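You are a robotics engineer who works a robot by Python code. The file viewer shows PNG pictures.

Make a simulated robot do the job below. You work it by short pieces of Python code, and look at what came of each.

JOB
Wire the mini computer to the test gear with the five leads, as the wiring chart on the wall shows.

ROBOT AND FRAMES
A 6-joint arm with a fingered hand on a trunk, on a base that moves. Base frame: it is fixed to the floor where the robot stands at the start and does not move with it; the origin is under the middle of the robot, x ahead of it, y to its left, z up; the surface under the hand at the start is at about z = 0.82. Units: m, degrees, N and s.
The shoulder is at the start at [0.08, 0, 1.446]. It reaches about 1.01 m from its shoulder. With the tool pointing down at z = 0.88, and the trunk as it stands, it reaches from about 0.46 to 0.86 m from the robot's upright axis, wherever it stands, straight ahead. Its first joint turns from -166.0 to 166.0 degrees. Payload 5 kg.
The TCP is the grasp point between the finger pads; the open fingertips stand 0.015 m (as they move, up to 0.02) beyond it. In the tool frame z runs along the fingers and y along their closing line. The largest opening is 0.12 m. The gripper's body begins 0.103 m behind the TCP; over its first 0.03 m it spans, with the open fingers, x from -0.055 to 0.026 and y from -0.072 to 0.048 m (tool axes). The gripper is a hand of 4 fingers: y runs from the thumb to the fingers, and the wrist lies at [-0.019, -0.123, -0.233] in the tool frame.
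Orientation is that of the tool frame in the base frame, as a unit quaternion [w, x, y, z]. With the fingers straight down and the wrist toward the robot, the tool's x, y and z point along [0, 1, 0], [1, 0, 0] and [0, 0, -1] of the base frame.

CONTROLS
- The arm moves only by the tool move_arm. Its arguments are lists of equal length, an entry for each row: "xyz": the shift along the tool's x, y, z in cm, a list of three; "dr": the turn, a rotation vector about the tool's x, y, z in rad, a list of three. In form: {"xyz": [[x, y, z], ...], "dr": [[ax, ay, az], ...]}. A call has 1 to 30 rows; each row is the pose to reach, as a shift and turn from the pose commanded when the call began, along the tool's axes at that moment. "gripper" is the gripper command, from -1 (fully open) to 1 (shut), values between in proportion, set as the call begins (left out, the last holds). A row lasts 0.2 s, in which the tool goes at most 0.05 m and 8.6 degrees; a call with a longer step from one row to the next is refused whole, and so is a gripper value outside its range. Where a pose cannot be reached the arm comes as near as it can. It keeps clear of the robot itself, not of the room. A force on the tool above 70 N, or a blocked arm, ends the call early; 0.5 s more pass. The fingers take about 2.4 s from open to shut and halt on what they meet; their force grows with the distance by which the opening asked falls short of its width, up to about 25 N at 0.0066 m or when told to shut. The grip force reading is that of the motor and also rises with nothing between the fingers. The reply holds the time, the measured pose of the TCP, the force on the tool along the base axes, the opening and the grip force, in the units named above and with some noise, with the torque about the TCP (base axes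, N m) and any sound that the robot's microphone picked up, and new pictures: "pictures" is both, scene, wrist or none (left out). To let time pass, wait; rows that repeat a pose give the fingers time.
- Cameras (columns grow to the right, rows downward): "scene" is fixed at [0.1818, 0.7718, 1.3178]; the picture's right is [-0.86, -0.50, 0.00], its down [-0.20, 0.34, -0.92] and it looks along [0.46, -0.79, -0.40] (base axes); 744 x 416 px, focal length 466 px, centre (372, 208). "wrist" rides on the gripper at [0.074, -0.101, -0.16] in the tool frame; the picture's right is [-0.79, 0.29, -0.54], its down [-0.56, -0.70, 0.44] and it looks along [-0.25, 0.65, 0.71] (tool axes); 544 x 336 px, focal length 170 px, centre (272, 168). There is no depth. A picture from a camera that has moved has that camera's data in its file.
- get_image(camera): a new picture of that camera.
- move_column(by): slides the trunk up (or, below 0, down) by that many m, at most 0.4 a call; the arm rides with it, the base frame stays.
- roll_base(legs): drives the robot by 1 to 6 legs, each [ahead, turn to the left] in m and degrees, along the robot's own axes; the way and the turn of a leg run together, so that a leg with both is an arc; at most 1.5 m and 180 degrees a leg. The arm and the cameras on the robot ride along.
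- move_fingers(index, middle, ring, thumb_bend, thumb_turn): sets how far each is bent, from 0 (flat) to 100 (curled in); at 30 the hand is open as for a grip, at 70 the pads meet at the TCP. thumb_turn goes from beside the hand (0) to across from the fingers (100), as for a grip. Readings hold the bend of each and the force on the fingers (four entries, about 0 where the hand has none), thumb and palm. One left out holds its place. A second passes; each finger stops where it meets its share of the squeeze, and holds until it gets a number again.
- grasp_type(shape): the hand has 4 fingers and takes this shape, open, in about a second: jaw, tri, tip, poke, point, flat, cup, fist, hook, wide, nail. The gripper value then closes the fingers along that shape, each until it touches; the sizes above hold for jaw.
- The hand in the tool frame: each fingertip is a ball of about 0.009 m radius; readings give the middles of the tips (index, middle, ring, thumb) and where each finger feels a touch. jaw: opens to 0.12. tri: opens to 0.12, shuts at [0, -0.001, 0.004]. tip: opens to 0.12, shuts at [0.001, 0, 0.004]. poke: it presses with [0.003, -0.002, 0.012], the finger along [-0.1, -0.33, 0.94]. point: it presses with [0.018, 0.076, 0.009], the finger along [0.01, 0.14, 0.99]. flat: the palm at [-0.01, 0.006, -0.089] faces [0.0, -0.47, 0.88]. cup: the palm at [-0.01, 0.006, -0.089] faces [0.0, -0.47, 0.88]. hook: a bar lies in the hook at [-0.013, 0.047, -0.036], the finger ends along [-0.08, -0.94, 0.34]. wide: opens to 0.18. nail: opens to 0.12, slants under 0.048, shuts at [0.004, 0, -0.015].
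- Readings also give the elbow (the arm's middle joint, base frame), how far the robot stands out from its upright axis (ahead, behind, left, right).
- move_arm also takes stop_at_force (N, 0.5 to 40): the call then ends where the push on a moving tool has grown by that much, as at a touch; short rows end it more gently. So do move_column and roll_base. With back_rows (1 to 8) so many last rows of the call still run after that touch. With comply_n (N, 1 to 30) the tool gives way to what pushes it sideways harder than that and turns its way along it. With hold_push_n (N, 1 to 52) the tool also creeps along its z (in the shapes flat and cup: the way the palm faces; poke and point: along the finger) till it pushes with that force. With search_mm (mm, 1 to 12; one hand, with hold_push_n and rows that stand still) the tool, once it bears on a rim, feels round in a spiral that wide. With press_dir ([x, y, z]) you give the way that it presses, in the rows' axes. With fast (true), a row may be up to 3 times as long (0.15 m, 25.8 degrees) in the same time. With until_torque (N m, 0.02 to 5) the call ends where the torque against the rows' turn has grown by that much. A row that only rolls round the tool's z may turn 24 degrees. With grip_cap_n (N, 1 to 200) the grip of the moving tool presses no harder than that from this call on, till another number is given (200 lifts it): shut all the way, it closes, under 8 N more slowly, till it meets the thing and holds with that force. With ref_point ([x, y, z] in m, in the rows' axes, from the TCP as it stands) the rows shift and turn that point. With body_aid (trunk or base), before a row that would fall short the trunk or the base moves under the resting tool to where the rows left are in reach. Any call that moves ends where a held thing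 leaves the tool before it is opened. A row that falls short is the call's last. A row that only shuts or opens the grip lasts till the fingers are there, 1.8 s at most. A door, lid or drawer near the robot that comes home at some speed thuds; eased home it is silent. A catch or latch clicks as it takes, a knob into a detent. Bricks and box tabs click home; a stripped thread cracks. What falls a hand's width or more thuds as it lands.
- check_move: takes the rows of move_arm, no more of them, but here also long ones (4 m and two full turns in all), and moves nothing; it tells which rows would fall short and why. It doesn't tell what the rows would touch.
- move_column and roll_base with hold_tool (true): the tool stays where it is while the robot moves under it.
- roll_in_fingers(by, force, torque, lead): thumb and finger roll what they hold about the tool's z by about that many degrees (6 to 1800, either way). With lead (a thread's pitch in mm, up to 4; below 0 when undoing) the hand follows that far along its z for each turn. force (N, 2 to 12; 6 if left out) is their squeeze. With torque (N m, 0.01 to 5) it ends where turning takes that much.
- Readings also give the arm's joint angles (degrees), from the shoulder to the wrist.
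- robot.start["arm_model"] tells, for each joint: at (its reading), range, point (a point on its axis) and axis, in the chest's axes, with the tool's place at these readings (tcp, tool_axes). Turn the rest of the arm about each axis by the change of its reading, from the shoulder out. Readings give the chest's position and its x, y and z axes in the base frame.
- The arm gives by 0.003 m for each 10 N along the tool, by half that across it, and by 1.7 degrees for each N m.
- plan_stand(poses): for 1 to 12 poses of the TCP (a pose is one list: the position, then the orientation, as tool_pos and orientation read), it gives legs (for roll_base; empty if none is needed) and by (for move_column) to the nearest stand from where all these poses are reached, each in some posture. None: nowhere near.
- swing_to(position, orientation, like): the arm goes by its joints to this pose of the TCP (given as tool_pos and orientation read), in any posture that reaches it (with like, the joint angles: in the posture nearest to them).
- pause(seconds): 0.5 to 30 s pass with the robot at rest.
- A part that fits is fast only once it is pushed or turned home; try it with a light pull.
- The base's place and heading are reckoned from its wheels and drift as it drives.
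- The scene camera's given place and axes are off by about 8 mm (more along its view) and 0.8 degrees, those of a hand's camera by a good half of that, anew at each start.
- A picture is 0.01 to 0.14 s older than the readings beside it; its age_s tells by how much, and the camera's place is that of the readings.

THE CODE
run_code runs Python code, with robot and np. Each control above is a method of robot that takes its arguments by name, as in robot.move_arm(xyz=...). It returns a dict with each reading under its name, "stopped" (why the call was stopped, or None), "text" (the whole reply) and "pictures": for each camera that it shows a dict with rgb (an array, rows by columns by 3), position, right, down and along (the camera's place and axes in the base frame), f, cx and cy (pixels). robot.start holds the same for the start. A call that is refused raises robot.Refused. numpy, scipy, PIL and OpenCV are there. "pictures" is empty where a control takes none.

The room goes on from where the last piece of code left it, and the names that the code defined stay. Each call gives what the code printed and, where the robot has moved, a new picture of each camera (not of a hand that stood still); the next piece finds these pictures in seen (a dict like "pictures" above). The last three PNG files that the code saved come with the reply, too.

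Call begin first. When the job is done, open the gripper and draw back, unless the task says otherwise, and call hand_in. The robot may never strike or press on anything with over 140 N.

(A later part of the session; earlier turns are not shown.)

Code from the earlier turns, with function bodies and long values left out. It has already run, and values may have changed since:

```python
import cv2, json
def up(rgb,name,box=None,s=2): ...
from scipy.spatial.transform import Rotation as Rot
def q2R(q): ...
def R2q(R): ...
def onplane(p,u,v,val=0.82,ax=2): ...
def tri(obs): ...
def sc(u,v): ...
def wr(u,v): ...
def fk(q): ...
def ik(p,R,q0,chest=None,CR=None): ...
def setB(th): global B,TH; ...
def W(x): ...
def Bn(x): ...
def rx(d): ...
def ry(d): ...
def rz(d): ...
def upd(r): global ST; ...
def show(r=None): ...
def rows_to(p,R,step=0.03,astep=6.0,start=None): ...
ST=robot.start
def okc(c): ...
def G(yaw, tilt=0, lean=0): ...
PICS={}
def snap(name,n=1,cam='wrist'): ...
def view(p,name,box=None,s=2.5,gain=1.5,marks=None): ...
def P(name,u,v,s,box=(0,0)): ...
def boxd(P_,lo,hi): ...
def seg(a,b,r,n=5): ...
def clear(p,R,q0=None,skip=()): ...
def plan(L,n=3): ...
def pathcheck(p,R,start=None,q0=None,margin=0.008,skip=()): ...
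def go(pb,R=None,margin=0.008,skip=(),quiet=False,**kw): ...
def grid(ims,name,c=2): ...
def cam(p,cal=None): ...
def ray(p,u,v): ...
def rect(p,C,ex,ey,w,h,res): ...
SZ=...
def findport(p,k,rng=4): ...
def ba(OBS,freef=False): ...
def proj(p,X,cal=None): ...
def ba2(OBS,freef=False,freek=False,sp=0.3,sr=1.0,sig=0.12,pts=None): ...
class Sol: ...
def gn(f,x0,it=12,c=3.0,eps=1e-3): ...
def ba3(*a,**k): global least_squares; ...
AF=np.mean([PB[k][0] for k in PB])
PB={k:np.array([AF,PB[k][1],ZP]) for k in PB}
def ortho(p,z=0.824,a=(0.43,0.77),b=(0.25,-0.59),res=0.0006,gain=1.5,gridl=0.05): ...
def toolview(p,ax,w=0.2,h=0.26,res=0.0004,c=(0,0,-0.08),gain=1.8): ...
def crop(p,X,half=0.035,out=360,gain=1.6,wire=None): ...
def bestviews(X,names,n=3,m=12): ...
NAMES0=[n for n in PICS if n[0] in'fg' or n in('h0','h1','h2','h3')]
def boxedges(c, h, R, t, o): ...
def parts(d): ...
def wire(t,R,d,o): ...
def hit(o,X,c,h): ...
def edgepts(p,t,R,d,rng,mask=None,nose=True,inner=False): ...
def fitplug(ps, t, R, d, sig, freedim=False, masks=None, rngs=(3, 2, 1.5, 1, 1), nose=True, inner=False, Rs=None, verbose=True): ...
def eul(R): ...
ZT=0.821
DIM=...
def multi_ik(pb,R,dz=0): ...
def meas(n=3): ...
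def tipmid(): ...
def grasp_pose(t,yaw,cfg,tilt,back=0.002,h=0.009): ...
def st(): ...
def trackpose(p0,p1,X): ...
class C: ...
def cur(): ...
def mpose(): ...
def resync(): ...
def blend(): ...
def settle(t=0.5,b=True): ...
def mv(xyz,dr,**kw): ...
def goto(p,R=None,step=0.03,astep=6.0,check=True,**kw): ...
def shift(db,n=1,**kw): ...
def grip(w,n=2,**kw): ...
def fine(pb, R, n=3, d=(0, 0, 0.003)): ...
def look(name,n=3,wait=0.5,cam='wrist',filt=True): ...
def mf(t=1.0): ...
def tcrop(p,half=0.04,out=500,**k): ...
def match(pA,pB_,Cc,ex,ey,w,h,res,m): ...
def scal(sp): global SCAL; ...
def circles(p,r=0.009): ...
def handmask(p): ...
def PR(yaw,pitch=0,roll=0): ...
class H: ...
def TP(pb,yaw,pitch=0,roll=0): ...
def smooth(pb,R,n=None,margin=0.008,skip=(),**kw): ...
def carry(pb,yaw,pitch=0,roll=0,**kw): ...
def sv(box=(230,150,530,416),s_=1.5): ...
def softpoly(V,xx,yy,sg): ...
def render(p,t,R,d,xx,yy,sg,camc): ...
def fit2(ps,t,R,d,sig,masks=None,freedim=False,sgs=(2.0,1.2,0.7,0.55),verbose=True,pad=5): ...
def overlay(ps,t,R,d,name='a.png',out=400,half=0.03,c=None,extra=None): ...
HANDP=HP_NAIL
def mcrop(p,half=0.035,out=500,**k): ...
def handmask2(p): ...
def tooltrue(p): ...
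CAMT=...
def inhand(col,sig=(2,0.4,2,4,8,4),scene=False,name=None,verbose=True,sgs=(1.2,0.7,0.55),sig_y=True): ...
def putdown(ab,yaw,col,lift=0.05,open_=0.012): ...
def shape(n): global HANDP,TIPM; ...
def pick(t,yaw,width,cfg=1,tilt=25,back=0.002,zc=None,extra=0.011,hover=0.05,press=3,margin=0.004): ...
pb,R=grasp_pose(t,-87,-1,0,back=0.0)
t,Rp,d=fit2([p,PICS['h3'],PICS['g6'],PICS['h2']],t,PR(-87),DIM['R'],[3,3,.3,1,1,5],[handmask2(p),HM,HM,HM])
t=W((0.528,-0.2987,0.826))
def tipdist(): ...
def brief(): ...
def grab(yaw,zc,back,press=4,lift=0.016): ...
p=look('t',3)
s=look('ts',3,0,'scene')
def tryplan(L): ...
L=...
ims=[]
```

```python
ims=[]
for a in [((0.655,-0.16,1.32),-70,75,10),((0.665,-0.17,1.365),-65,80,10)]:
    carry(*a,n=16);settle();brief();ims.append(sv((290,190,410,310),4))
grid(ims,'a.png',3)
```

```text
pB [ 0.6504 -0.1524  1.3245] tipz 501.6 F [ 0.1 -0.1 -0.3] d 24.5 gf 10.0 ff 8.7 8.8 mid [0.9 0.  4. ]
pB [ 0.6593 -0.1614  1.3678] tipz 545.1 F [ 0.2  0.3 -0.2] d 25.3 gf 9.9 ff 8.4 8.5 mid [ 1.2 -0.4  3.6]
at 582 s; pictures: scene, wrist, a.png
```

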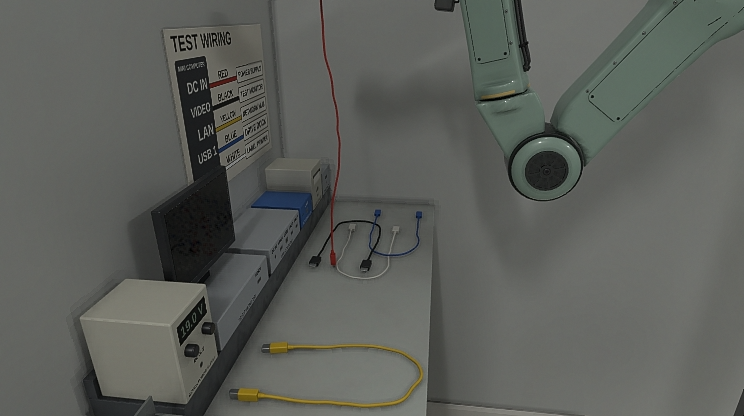

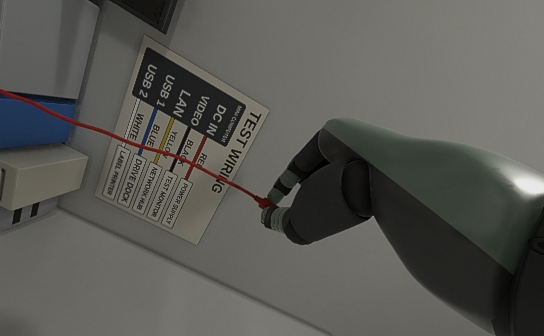

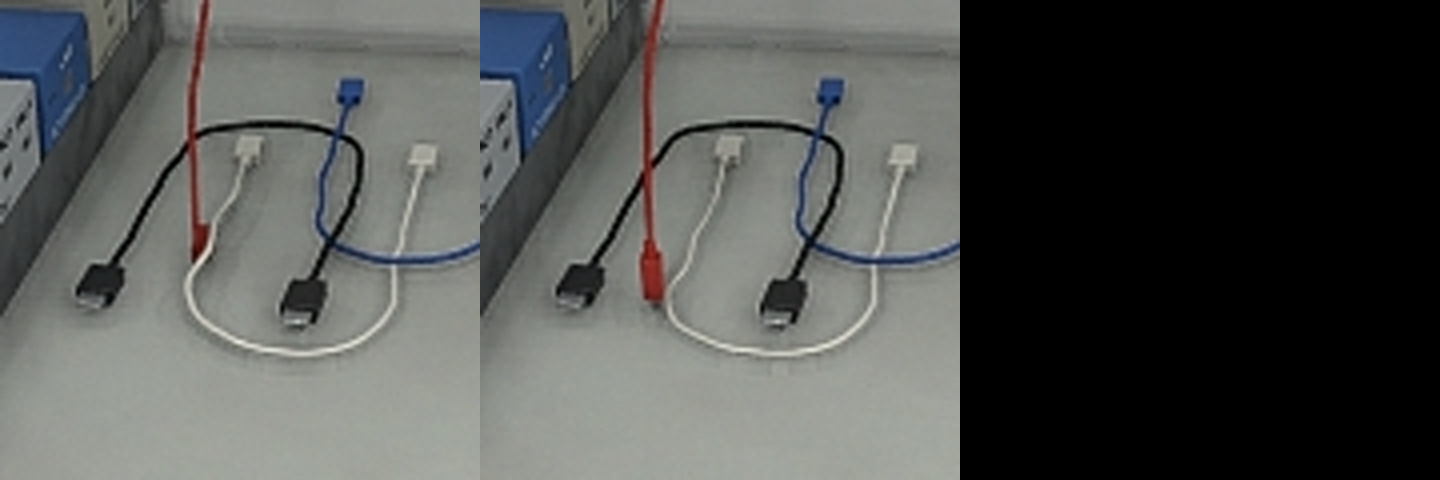

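```python
L=[((0.67,-0.15,1.39),-55,80,10),((0.69,0.01,1.39),0,80,0),((0.69,0.015,1.355),0,80,0),((0.63,0.01,1.29),0,75,0),((0.57,-0.02,1.15),0,65,0),((0.58,-0.07,1.0),0,45,0),((0.64,-0.10,0.90),0,15,0),((0.68,-0.10,0.85),0,0,0)]
tryplan(L)
ims=[]
carry(*L[0],n=10);carry(*L[1],n=30);settle(3);ims.append(sv());brief()
carry(*L[2],n=12);ims.append(sv());carry(*L[3],n=14);ims.append(sv());brief()
grid(ims,'a.png',3)
```

```text
((0.67, -0.15, 1.39), -55, 80, 10) [-15.  33.   0. 138.  -1. -89. -85.] 0.0 (0.195, 'tips', 'wall')
((0.69, 0.01, 1.39), 0, 80, 0) [-10.  36.   0. 130.  49. -90. -97.] 0.0 (0.188, 'tips', 'wall')
((0.69, 0.015, 1.355), 0, 80, 0) [ -11.   30.    0.  130.   48.  -87. -101.] 0.0 (0.188, 'tips', 'wall')
((0.63, 0.01, 1.29), 0, 75, 0) [  -8.   20.    0.  138.   50.  -90. -100.] 0.0 (0.248, 'tips', 'wall')
((0.57, -0.02, 1.15), 0, 65, 0) [  -1.    3.    0.  137.   55.  -90. -111.] 0.0 (0.237, 'tips', 'monitor')
((0.58, -0.07, 1.0), 0, 45, 0) [   3.    5.    0.  116.   51.  -96. -115.] 0.0 (0.173, 'tips', 'table')
((0.64, -0.1, 0.9), 0, 15, 0) [  -2.   27.    0.   76.   40. -102. -109.] 0.0 (0.075, 'tips', 'table')
((0.68, -0.1, 0.85), 0, 0, 0) [  -5.   52.    0.   23.   35.  -89. -115.] 0.0 (0.026, 'curled', 'low')
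pB [0.6805 0.0089 1.392 ] tipz 569.0 F [ 0.  -0.1 -0.2] d 25.6 gf 9.4 ff 8.6 8.6 mid [ 1.4 -0.6  4. ]
pB [0.621  0.01   1.2933] tipz 470.0 F [ 0.1 -0.  -0.5] d 25.6 gf 10.2 ff 8.5 8.5 mid [ 1.4 -0.6  4. ]
at 599 s; pictures: scene, wrist, a.png
```

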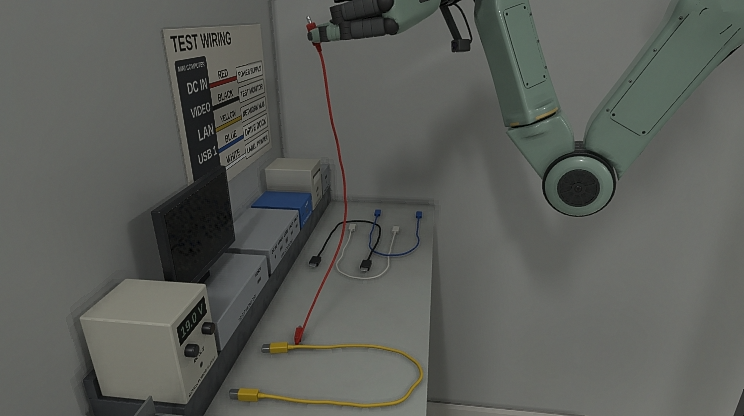

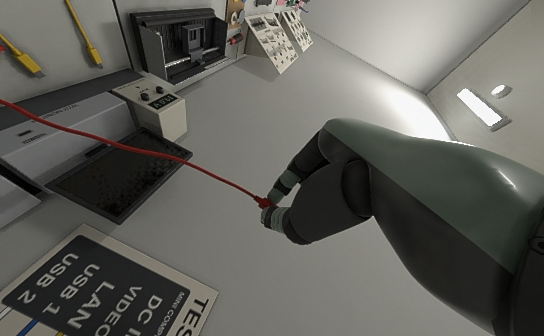

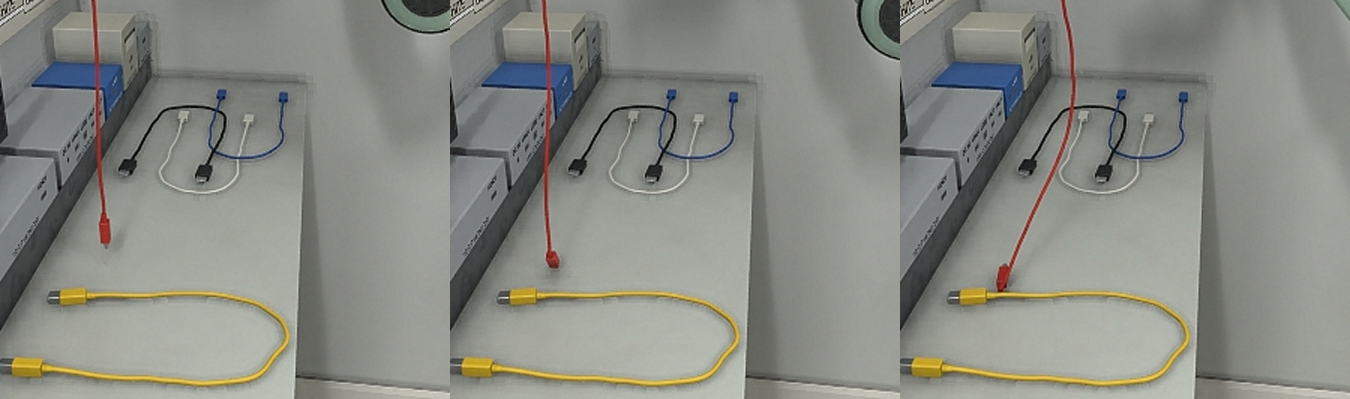

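```python
ims=[]
carry((0.56,-0.04,1.15),0,65,0,n=20);ims.append(sv());carry((0.58,-0.08,1.0),0,45,0,n=20);ims.append(sv());brief()
carry((0.65,-0.11,0.90),0,15,0,n=16);carry((0.68,-0.11,0.85),0,0,0,n=12,margin=0.003);ims.append(sv());brief()
grid(ims,'a.png',3)
```

```text
pB [ 0.5738 -0.08    1.0074] tipz 183.5 F [ 0.4 -0.5  0.7] d 26.5 gf 10.1 ff 8.2 8.2 mid [ 0.4 -0.9  3.8]
pB [ 0.6809 -0.11    0.8596] tipz 34.5 F [-0.  -0.3 -0.3] d 25.8 gf 10.0 ff 9.0 8.9 mid [ 1.2 -0.7  4. ]
at 615 s; pictures: scene, wrist, a.png
```

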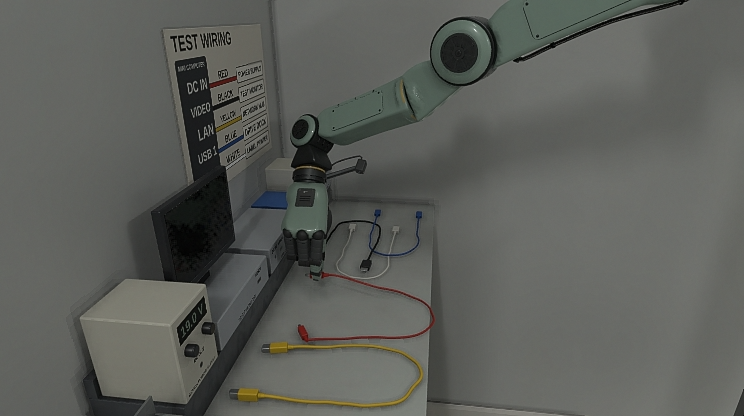

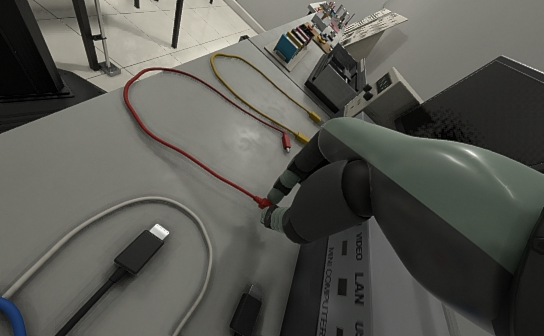

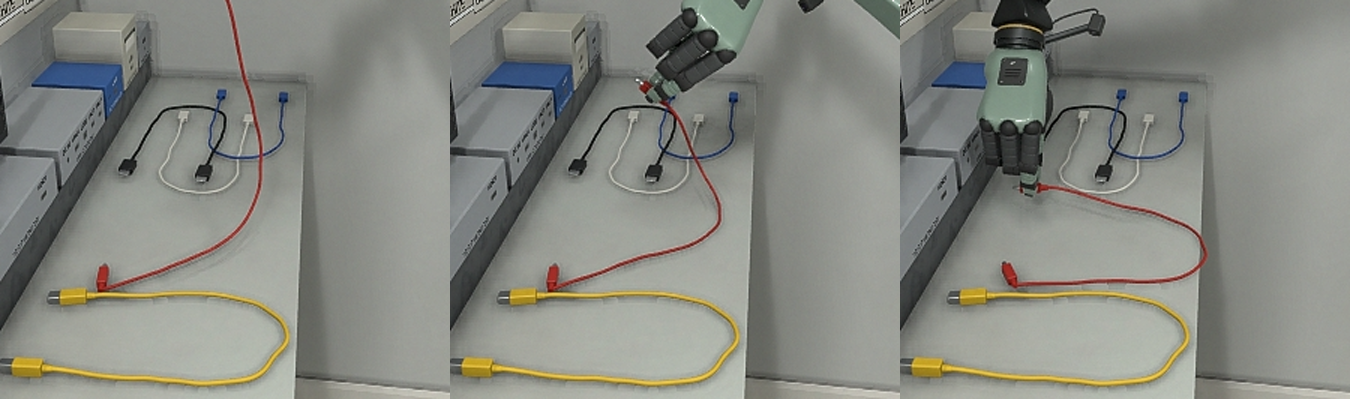

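```python
putdown((0.67,-0.11),0,'R',lift=0.04,open_=0.008)
go((0.64,-0.06,0.93),G(130,-5,5),quiet=True)
go((0.66,-0.05,0.90),G(90,0,5),quiet=True);p=look('r1')
go((0.64,-0.14,0.90),G(60,10,5),quiet=True);p2=look('r2');s=look('ts',2,0,'scene')
grid([ortho(x,0.826,(0.55,0.77),(0.15,-0.2),0.0007) for x in(p,p2,s)],'a.png',3)
```

```text
>> out of reach, approached as far as the arm can: row 8 (row 8: the arm is stretched; short by 0.004 m and 0.0 degrees)
no touch [ 0.6711 -0.1105  0.8216]
resync [-0.0024 -0.0006  0.0056]
at 630 s; pictures: scene, wrist, a.png
```

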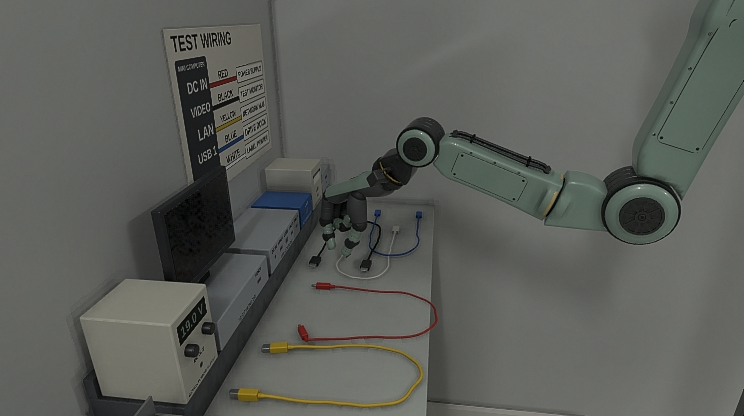

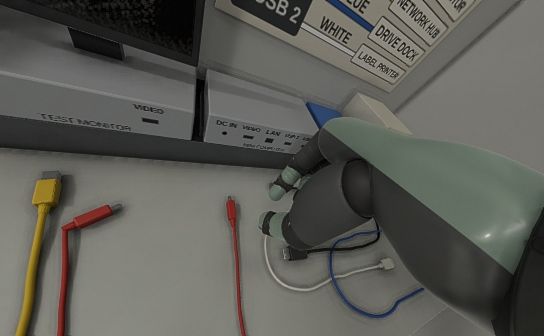

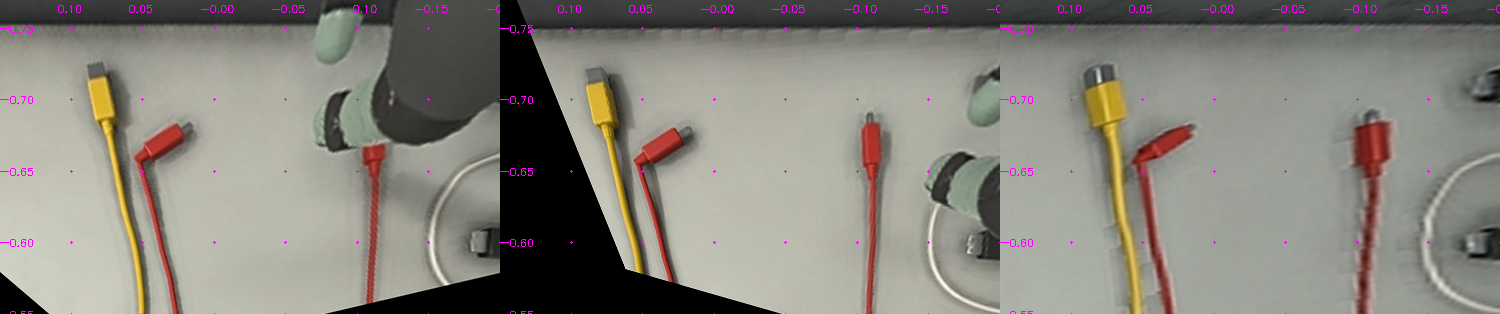

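```python
def locate(col,ab,yaw,ps,roll=0,show_=False,sig=(3,3,.5,.3,1,6)):
    d=DIM[col];t,Rp,d=fit2(ps,W((*ab,ZT+d[2]/2000+0.0003)),PR(yaw,0,roll),d,sig,[handmask2(x) for x in ps]);print(col,Bn(t),eul(Rp).round(1))
    H.im=[crop(x,t,0.03,300,wire=wire(t,Rp,d,cam(x)[0]))[0] for x in ps]
    return t,eul(Rp)[0]
def approach(t,yaw,width,cfg=1,tilt=20,back=0.002,extra=0.010,hover=0.05,margin=0.004):
    pb,R=grasp_pose(t,yaw,cfg,tilt,back=back,h=0.009)
    grip(width+extra)
    go(pb+[0,0,hover],R,quiet=True,margin=margin);settle()
    fine(pb+[0,0,0.018],R,2);goto(W(pb+[0,0,0.006]),R,step=0.004);settle()
t,yaw=locate('R',(0.668,-0.11),0,[p2,s]);ims=H.im
go((0.64,-0.12,0.92),G(30,20,0),quiet=True);shape('nail')
approach(t,yaw,0.010,tilt=20,back=0.003)
grab(yaw,0.826,0.003)
inhand('R',sig=(1,0.3,1,.1,3,1));grid(ims+H.im,'a.png',3)
```

```text
fit rms 0.44 dx [-0.1  0.5  0.2 -0.3 -0.1  1.7] sd [0.1  0.07 0.1  0.28 0.47 0.32]
R [ 0.6679 -0.1095  0.8263] [ 1.7 -0.1 -0.3]
touch
pB [ 0.6685 -0.1124  0.8146] tipz 9.6 F [0.2 0.7 0.4] d 38.4 gf 0.0 ff 0.1 0.6 mid [  3.2  -0.9 -15.8]
pB [ 0.6682 -0.1117  0.8134] tipz 8.7 F [-0.4  0.3  4. ] d 27.0 gf 5.4 ff 4.6 7.3 mid [  3.8  -2.  -16. ]
pB [ 0.6682 -0.1117  0.8134] tipz 8.7 F [-0.6  0.1  4. ] d 27.0 gf 9.8 ff 8.9 9.6 mid [  3.8  -2.  -16. ]
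pB [ 0.6687 -0.1114  0.8273] tipz 22.2 F [-0.2 -0.3 -0.3] d 26.9 gf 4.5 ff 3.6 3.6 mid [  4.6  -2.7 -15.2]
fit rms 0.6 dx [ 0.3  0.2 -0.1  0.   4.9 -0. ] sd [0.08 0.22 0.37 0.1  1.16 0.7 ]
held: off [  5.5  -2.9 -11.3] rel tips(plug frame) [ 2.4  0.2 -3.2] ypr [1.8 5.  0. ] w 26.9 gf 4.7
at 650 s; pictures: scene, wrist, a.png
```

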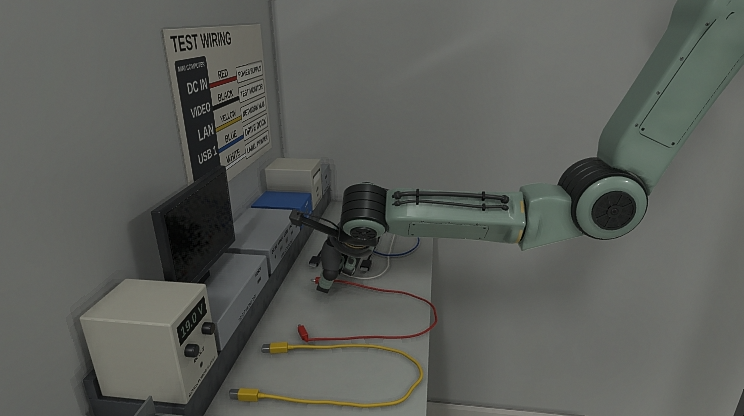

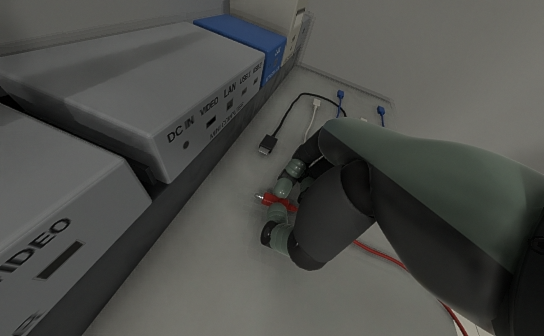

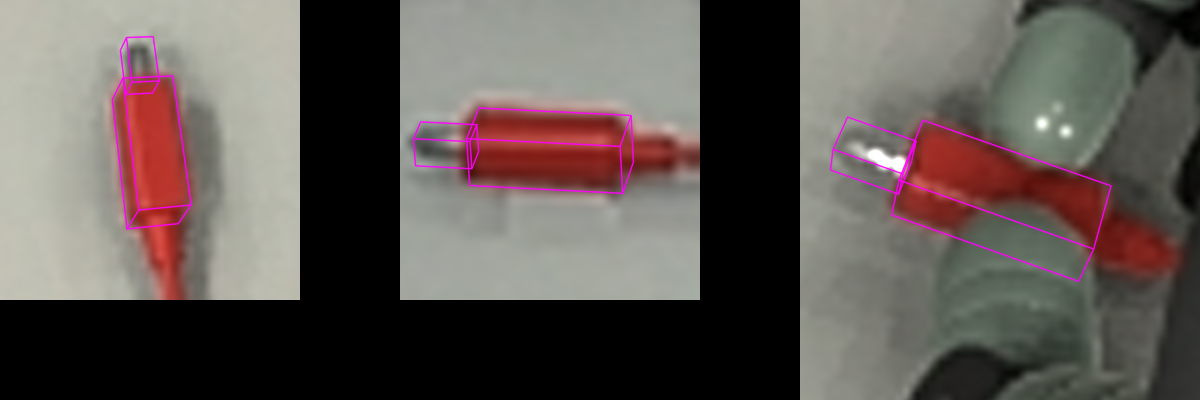

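```python
def nose(col): return (DIM[col][0]/2+DIM[col][3])/1000
def pre(port,col,gap,yaw=0,pitch=0,roll=0,db=0,dz=0):
    tip=PB[port]+[-gap,db,dz]
    return TP(tip-Bn(PR(yaw,pitch,roll)[:,0])*nose(col),yaw,pitch,roll)
def portwire(port):
    w,h=np.array(SZ[port])/2000;c=PB[port];P_=[W(c+[0,sb*w,sz*h]) for sb,sz in((1,1),(1,-1),(-1,-1),(-1,1))]
    return [(P_[i],P_[(i+1)%4]) for i in range(4)]
def heldpose(): return C.p+C.R@H.off,C.R@H.Rrel.T
def aview(port,col,name='a.png',half=0.03,out=600):
    p=look('av',3);s=look('avs',3,0,'scene');t,Rp=heldpose();ims=[]
    for x in(p,s):
        ims.append(crop(x,W(PB[port]+[-0.012,0,0]),half,out,gain=2.0,wire=wire(t,Rp,DIM[col],cam(x)[0])+portwire(port))[0])
    if name: grid(ims,name)
    return ims
grip(0,2,grip_cap_n=200)
smooth(*pre('dc','R',0.03),margin=0.002);settle()
fine(*pre('dc','R',0.006),3,d=(-0.003,0,0));brief()
inhand('R',sig=(1,0.3,1,.1,3,1));aview('dc','R')
```

```text
pB [ 0.7233 -0.0944  0.883 ] tipz 77.4 F [-0.3 -0.2 -0.1] d 25.3 gf 11.0 ff 9.8 9.6 mid [  3.8  -1.8 -15.3]
fit rms 0.66 dx [ 0.3  0.1  0.3  0.  -0.9  0.5] sd [0.07 0.22 0.36 0.1  0.93 0.57]
held: off [  5.9  -2.  -11.5] rel tips(plug frame) [ 3.4  0.1 -2.6] ypr [ 0.4 -0.8 -0.1] w 25.3 gf 10.7
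at 658 s; pictures: scene, wrist, a.png
```

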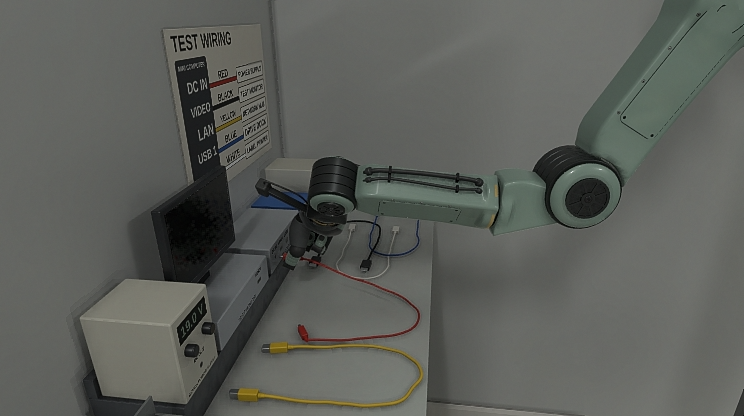

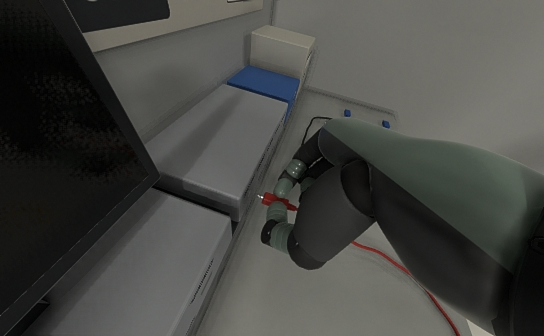

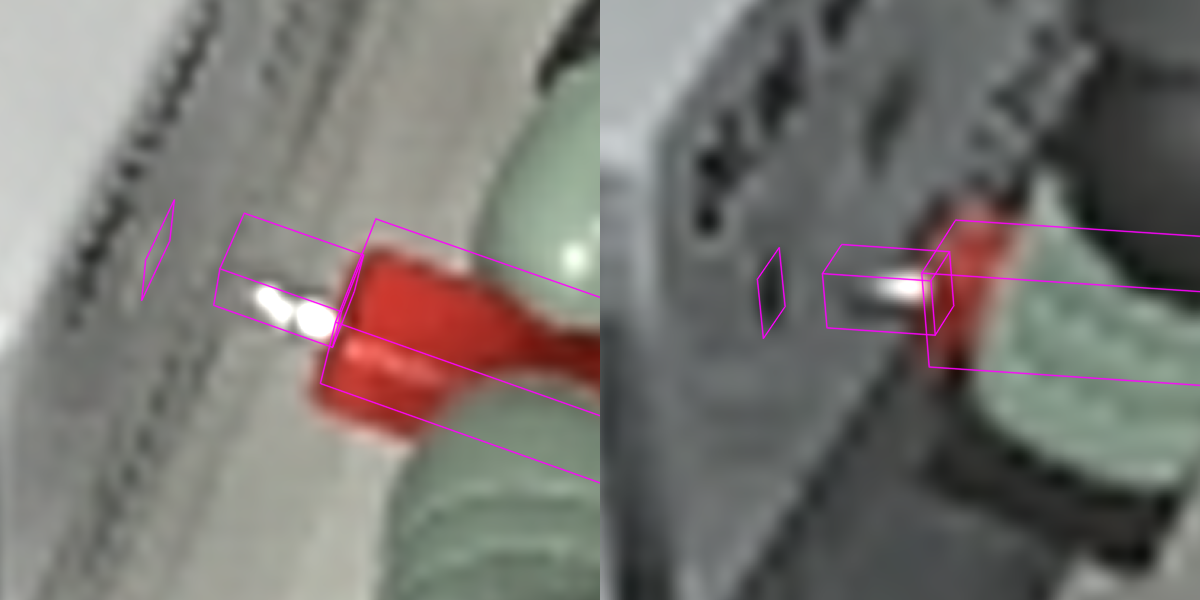

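```python
ct=np.array([q2R(PICS[n]['st']['orientation']).T@(PICS[n]['position']-np.array(PICS[n]['st']['tool_pos'])) for n in NAMES0]);print(ct.mean(0),ct.std(0))
crs=Rot.from_matrix([q2R(PICS[n]['st']['orientation']).T@np.array([PICS[n]['right'],PICS[n]['down'],PICS[n]['along']]).T for n in NAMES0]);CAMR=crs.mean().as_matrix();print((crs*crs.mean().inv()).as_rotvec().std(0)*1000)
p=PICS['av'];print(tooltrue(p)[0]-C.p,np.degrees(Rot.from_matrix(C.R.T@mpose()[1]).as_rotvec()),C.p-mpose()[0])
raw=snap('x',1);print(mpose()[1].T@(raw['position']-mpose()[0]))
q=np.array(ST['joint angles']);a,b,_=fk(q);CR=np.array(ST['chest axes']).T;print(Bn(CR@a+ST['chest position']-C.p))
```

```text
[ 0.0736 -0.1011 -0.1608] [0.0006 0.0006 0.001 ]
[1.5732 1.592  1.2617]
[-0.0006  0.0019 -0.0005] [-0.0613 -0.0516  0.0055] [-0.0007  0.0006  0.0007]
[ 0.0735 -0.1031 -0.1603]
[ 0.0003 -0.0006 -0.0003]
at 658 s; pictures: none, as the robot has not moved
```

```python
C.lastcam=np.zeros(3)
def look(name,n=3,wait=0.5,cam='wrist',filt=True):
    if wait: settle(wait,filt)
    p=snap(name,n,cam)
    if cam=='wrist':
        Rc=np.array([p['right'],p['down'],p['along']]).T;U,_,Vt=np.linalg.svd(Rc);Rt=U@Vt@CAMR.T;pt=p['position']-Rt@CAMT
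        if filt:
            if np.linalg.norm(pt-C.lastcam)>0.0003:
                C.lastcam=pt.copy();k=C.var/(C.var+0.25);C.var*=1-k;C.p=C.p+k*(pt-C.p)
            C.R=Rt;pt=C.p.copy();p['position']=pt+Rt@CAMT
        p['tool']=(pt,Rt)
    else: p['tool']=(C.p.copy(),C.R.copy())
    return p
def tooltrue(p): return p['tool']
def scenemask(s,col):
    # keep only what lies ahead of the fingers
    m=handmask2(s);pos,R=s['tool'];t,Rp=heldpose();o=cam(s)[0]
    for key in('tips','index','thumb','curled'):
        for x in HANDP[key]:
            c=pos+R@x[:3];u=proj(s,c);r=s['f']*(x[3]+.0005)/np.linalg.norm(c-o)
            if (c-t)@(o-t)>0 or key=='curled': cv2.circle(m,(int(round(u[0])),int(round(u[1]))),int(r+1.5),1,-1)
    return m
def inhand(col,sig=(1,0.3,1,.1,3,1),scene=False,name=None,verbose=False,sgs=(1.2,0.7,0.55),sig_y=True):
    p=look('ih',3);pos,R=p['tool'];ps=[p];ms=[handmask2(p)]
    if scene: s=look('ihs',4,0,'scene');ps.append(s);ms.append(scenemask(s,col))
    Rp=R@H.Rrel.T;t=pos+R@H.off
    if sig_y: t=t+R[:,1]*(tipmid()[1]-H.off[1])*0.6
    t,Rp,d=fit2(ps,t,Rp,DIM[col],sig,ms,sgs=sgs,verbose=verbose)
    H.off=R.T@(t-pos);H.Rrel=Rp.T@R
    print('held: off',(H.off*1000).round(1),'rel tips',(Rp.T@R@(H.off-tipmid())*1000).round(1),'ypr',eul(Rp).round(1),'nose',(Bn(t+Rp[:,0]*nose(col))*1000).round(1),'d',tipdist(),'gf',ST['finger_force'])
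    H.im=[crop(x,t+Rp[:,0]*.01,0.03,400,gain=1.9,wire=wire(t,Rp,d,cam(x)[0]))[0] for x in ps]
    if name: grid(H.im,name,len(ps))
    return t,Rp
print(PB['dc']*1000)
inhand('R',verbose=True);inhand('R',scene=True,verbose=True)
aview('dc','R')
```

```text
[752.816  -91.116  895.7207]
fit rms 0.64 dx [-0.2  0.2 -0.6  0.   0.2  0.3] sd [0.08 0.23 0.37 0.1  1.08 0.66]
held: off [  5.5  -2.1 -11. ] rel tips [ 3.3  0.2 -3.2] ypr [ 0.7 -0.6 -0.2] nose [747.3 -91.7 895.2] d 25.3 gf 11.2
fit rms 0.62 dx [ 0.   0.2  0.1  0.  -0.3  0.2] sd [0.08 0.22 0.36 0.1  1.04 0.64]
held: off [  5.6  -2.2 -11.1] rel tips [ 3.3  0.2 -3.1] ypr [ 0.9 -0.9 -0.2] nose [747.3 -91.6 895.5] d 25.3 gf 11.2
at 659 s; pictures: scene, wrist, a.png
```

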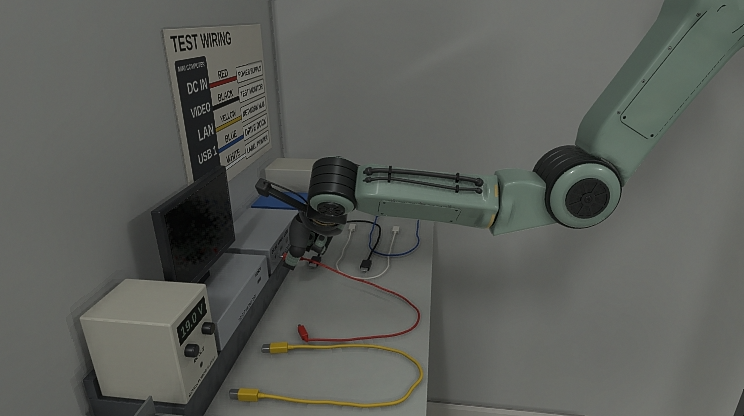

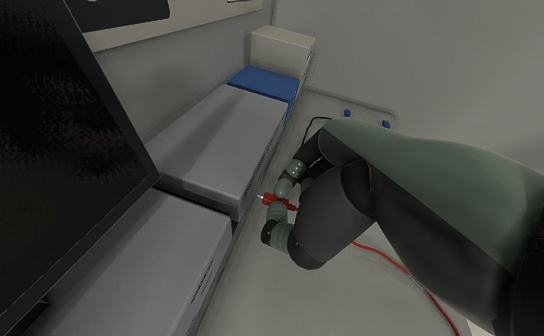

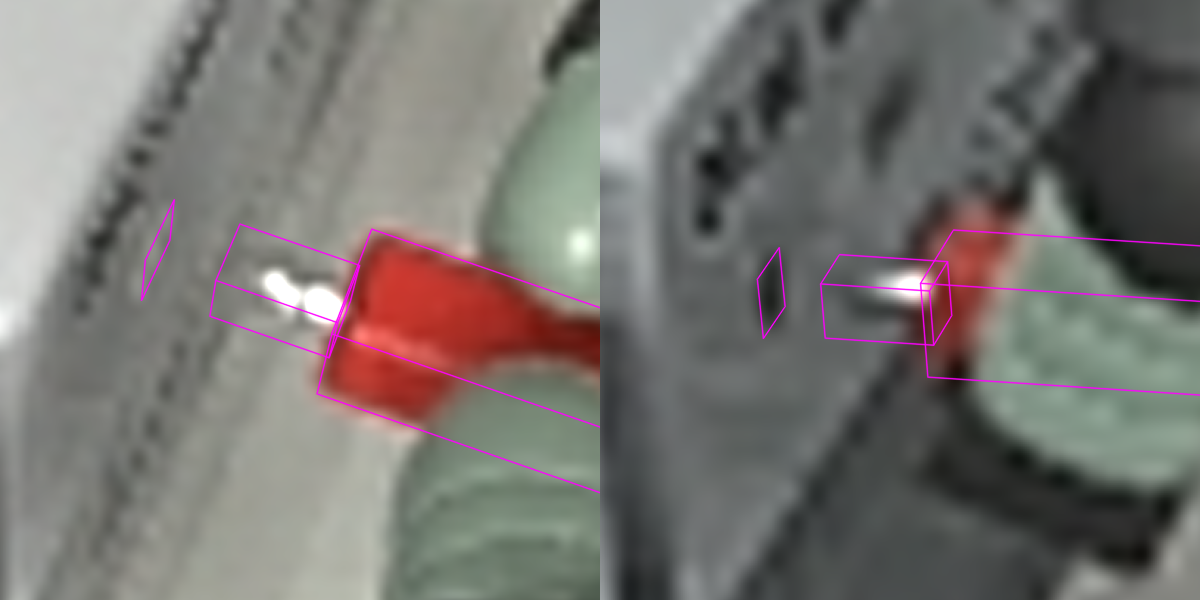

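```python
def depth(col):
    t,Rp=heldpose();return (Bn(t+Rp[:,0]*nose(col))[0]-AF)*1000
def advance(col,to,fmax,step=0.0015):
    log=[]
    while depth(col)<to-0.3:
        r=shift((step,0,0));txt=r['text'];F=mf(0.7)
        log.append((round(float(depth(col)),1),tuple(float(x) for x in F.round(1))))
        if np.linalg.norm(F)>fmax or r['stopped'] or 'heard' in txt: break
    print(log);return F
goto(W(pre('dc','R',0.003,dz=-0.0004)[0]),pre('dc','R',0.003)[1]);settle()
advance('R',5,3);brief();aview('dc','R')
```

```text
[(-1.5, (-0.1, 0.2, -0.2)), (0.0, (0.1, 0.2, -0.2)), (1.5, (-2.1, -1.2, -0.5)), (3.0, (-2.5, -0.9, -0.4)), (4.5, (-4.4, 0.3, -0.4))]
pB [ 0.7333 -0.0935  0.8829] tipz 77.7 F [-4.4  0.3 -0.4] d 25.9 gf 24.6 ff 22.2 22.3 mid [  4.3  -1.7 -15.4]
at 667 s; pictures: scene, wrist, a.png
```

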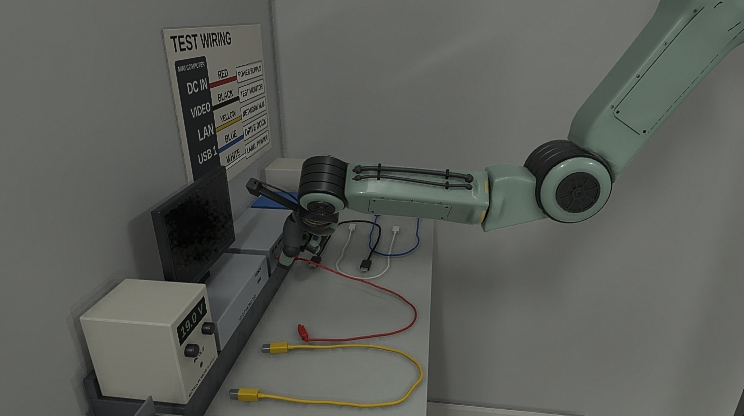

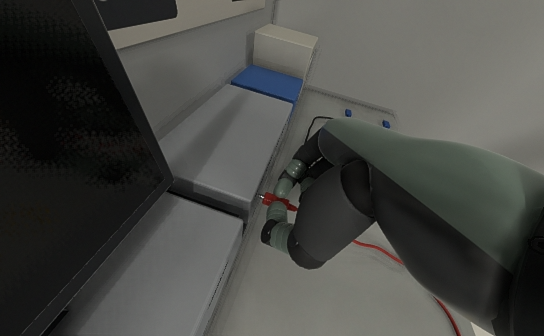

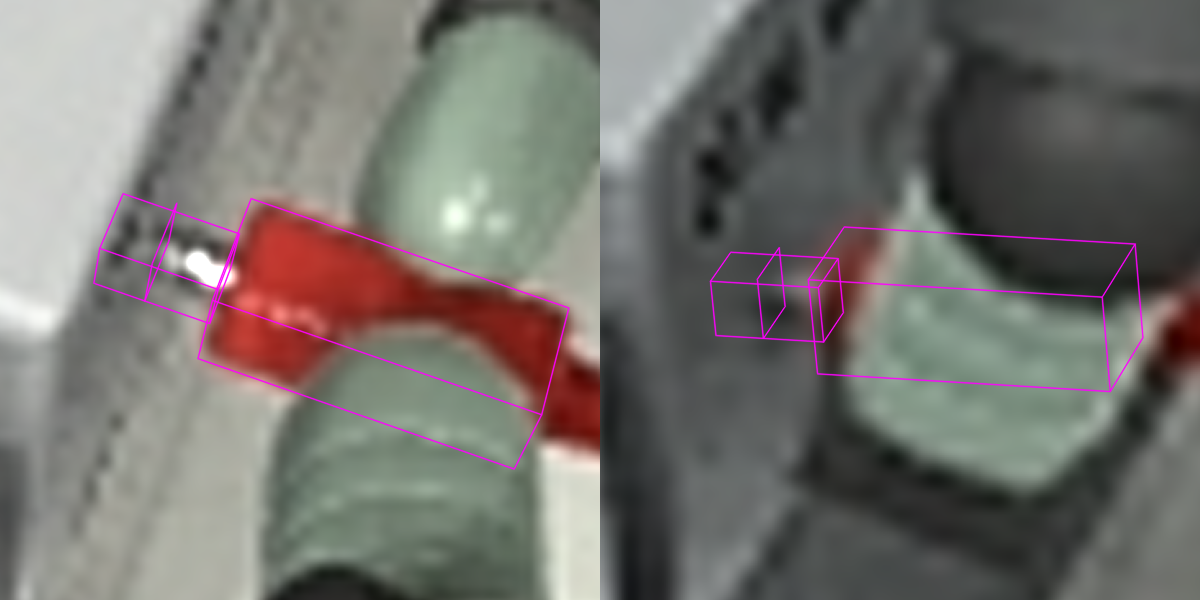

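```python
advance('R',17,14);brief();print(ST['text'][-200:]);aview('dc','R')
```

```text
>> heard: snap
[(5.9, (-5.4, -0.1, -0.3)), (7.4, (-6.3, 0.2, -0.9)), (8.9, (-7.7, 0.1, -0.4)), (10.4, (-10.1, -0.2, 0.5)), (11.9, (-10.5, -0.2, 0.3)), (13.4, (-12.2, 0.9, 0.4)), (14.9, (-9.6, 1.1, 0.4))]
pB [ 0.7437 -0.093   0.8831] tipz 77.9 F [-9.6  1.1  0.4] d 23.6 gf 24.8 ff 20.6 22.5 mid [  3.6  -2.2 -15.8]
x, y, heading: [0.0005, -0.0023, -0.1]
stands out: [0.743, 0.296, 0.338, 0.338]
chest position: [-0.0013, -0.0003, 1.4441]
chest axes: [[1.0, 0.0, 0.0011], [0.0, 1.0, 0.0002], [-0.0011, -0.0002, 1.0]]
at 676 s; pictures: scene, wrist, a.png
```

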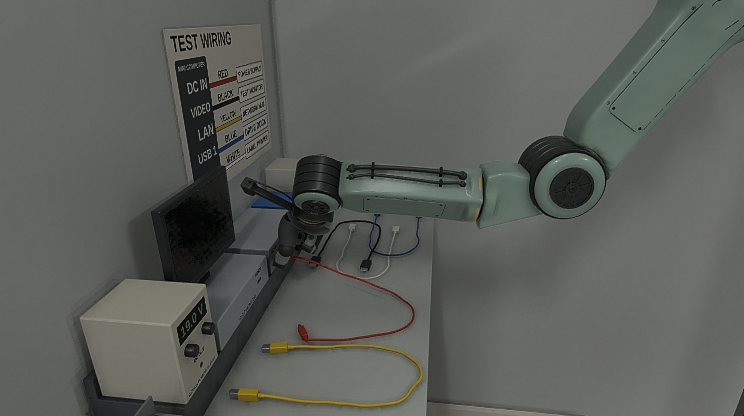

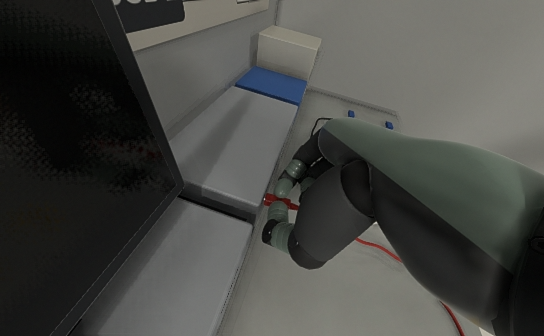

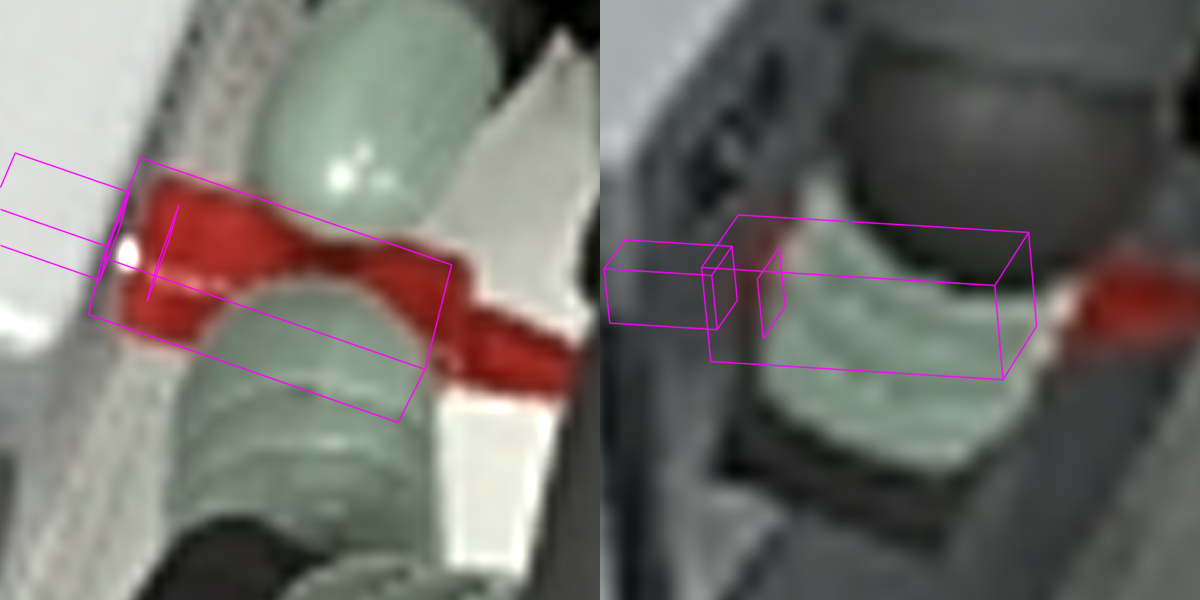

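```python
def relax(ax=(1,1,1)):
    for i in range(4):
        F=mf(0.7)*np.array(ax)
        if np.abs(F).max()<1.0: break
        shift(np.clip(F*0.0004,-.004,.004))
    return F
F=advance('R',17.5,14);print(relax());p=look('q0',3,filt=False);print(Bn(p['tool'][0]))
shift((-0.002,0,0));print('pull',mf());print(relax());p=look('q1',3,filt=False);print(Bn(p['tool'][0]))
grip(0.019,3);settle();brief();shift((-0.008,0,0.022),4);settle()
go((0.68,-0.10,0.92),G(20,30,0),quiet=True)
p=look('q2');s=look('ts',3,0,'scene')
def seatview(port,col,ps,gap=0.0,out=450):
    t=W(PB[port]-[DIM[col][0]/2000+gap,0,0])
    return [crop(x,t,0.025,out,gain=1.9,wire=wire(t,B,DIM[col],cam(x)[0])[:9])[0] for x in ps]
grid(seatview('dc','R',[p,s]),'a.png')
```

```text
[(15.7, (-12.7, 1.2, 0.6)), (17.2, (-14.9, 1.3, 1.0))]
[-1.7091  2.0168  0.07  ]
[ 0.7405 -0.0922  0.8824]
pull [5.0961 0.7352 0.2   ]
[0.0378 0.2004 0.28  ]
[ 0.7406 -0.0931  0.8831]
pB [ 0.7388 -0.0917  0.8837] tipz 77.5 F [ 0.3 -0.1 -0.3] d 40.1 gf 0.1 ff 0.1 0.1 mid [  3.6  -0.2 -14.6]
at 695 s; pictures: scene, wrist, a.png
```

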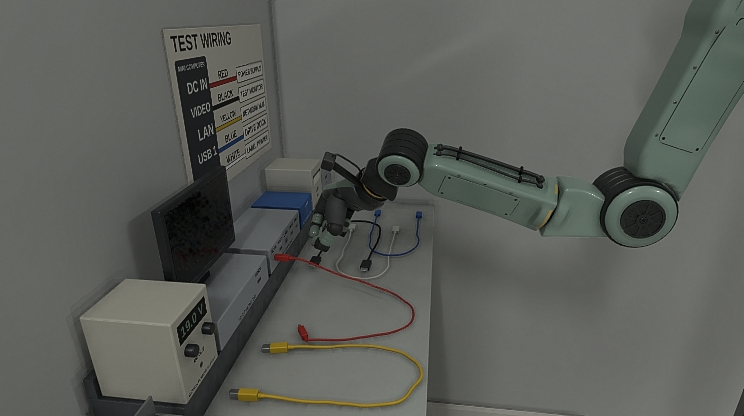

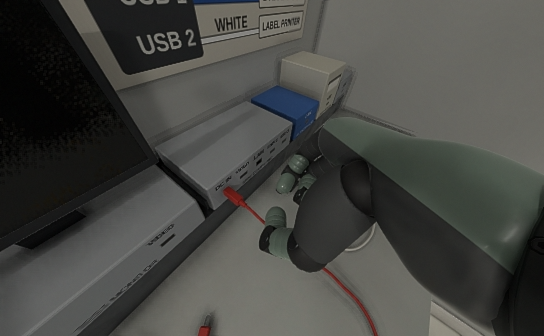

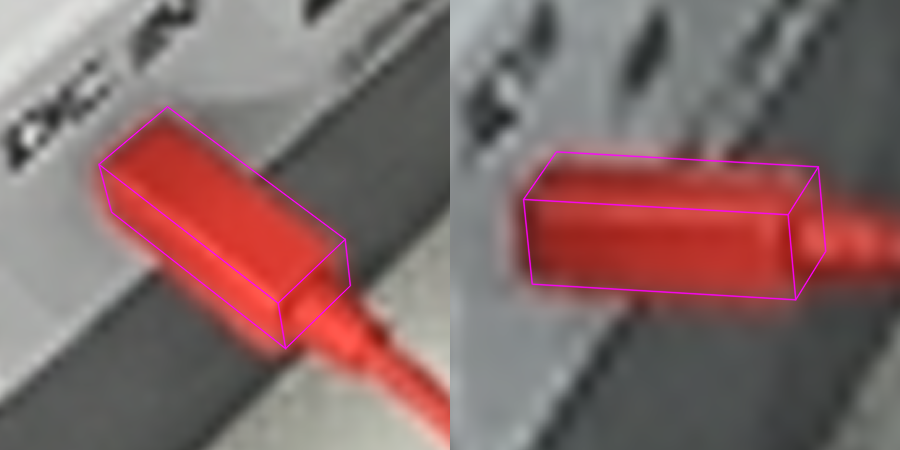

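```python
go((0.64,-0.04,0.94),G(60,10,5),quiet=True);p=look('r3');s=look('ts',2,0,'scene')
t,yaw=locate('R',(0.668,0.036),-60,[p,s]);grid(H.im+[ortho(p,0.826,(0.59,0.77),(0.15,-0.1),0.0006)],'a.png',3)
for tl in(10,20):
    for dz in(0,0.11,-0.1):
        pb,R=grasp_pose(t,yaw,1,tl);print(tl,dz,multi_ik(pb,R,dz))
for tl in(20,30):
    pb,R=grasp_pose(t,yaw,-1,tl);plan([(pb,R)],4)
    pb,R=grasp_pose(W(PB['psu']-[0.0135,0,0]),0,-1,tl);pb[2]+=0.0697;plan([(pb,R)],4)
    pb,R=grasp_pose(W(PB['psu']-[0.0135,0,0]),0,1,tl);pb[2]+=0.0697;plan([(pb,R)],4)
```

```text
fit rms 0.45 dx [ 0.4  1.   0.3 -0.   0.3  2.2] sd [0.1  0.04 0.12 0.28 0.52 0.21]
R [0.669  0.0362 0.8263] [-57.8   0.3   0. ]
10 0 []
10 0.11 []
10 -0.1 []
20 0 []
20 0.11 []
20 -0.1 []
[0.673 0.031 0.817] [-28.  12.   0.  82.   2. -53. -33.] err 0.0 [(-0.001, 'tips', 'table'), (0.002, 'index', 'table'), (0.003, 'thumb', 'table'), (0.024, 'curled', 'table')]
[0.746 0.205 0.886] [-32.  38.   0.  53.  36. -68. -93.] err 0.0 [(-0.021, 'curled', 'psu'), (-0.012, 'palm', 'psu'), (-0.01, 'curled', 'knobL'), (0.002, 'curled', 'knobR')]
[0.739 0.203 0.884] [-54.  57.   0.  12. -42. -79. 141.] err 2.8 [(0.006, 'index', 'low'), (0.006, 'index', 'psu'), (0.006, 'tips', 'psu'), (0.007, 'thumb', 'psu')]
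[0.675 0.029 0.818] [-32.  10.   0.  83. -11. -48. -28.] err 0.0 [(-0.001, 'tips', 'table'), (0.001, 'index', 'table'), (0.003, 'thumb', 'table'), (0.025, 'curled', 'table')]
[0.748 0.205 0.888] [-33.  31.   0.  63.  35. -63. -97.] err 0.0 [(-0.014, 'curled', 'psu'), (-0.011, 'curled', 'knobL'), (0.002, 'curled', 'knobR'), (0.003, 'palm', 'psu')]
[0.742 0.203 0.885] [-56.  46.   0.  32. -47. -81. 143.] err 0.0 [(0.006, 'tips', 'psu'), (0.007, 'index', 'low'), (0.007, 'index', 'psu'), (0.008, 'thumb', 'psu')]
at 697 s; pictures: scene, wrist, a.png
```

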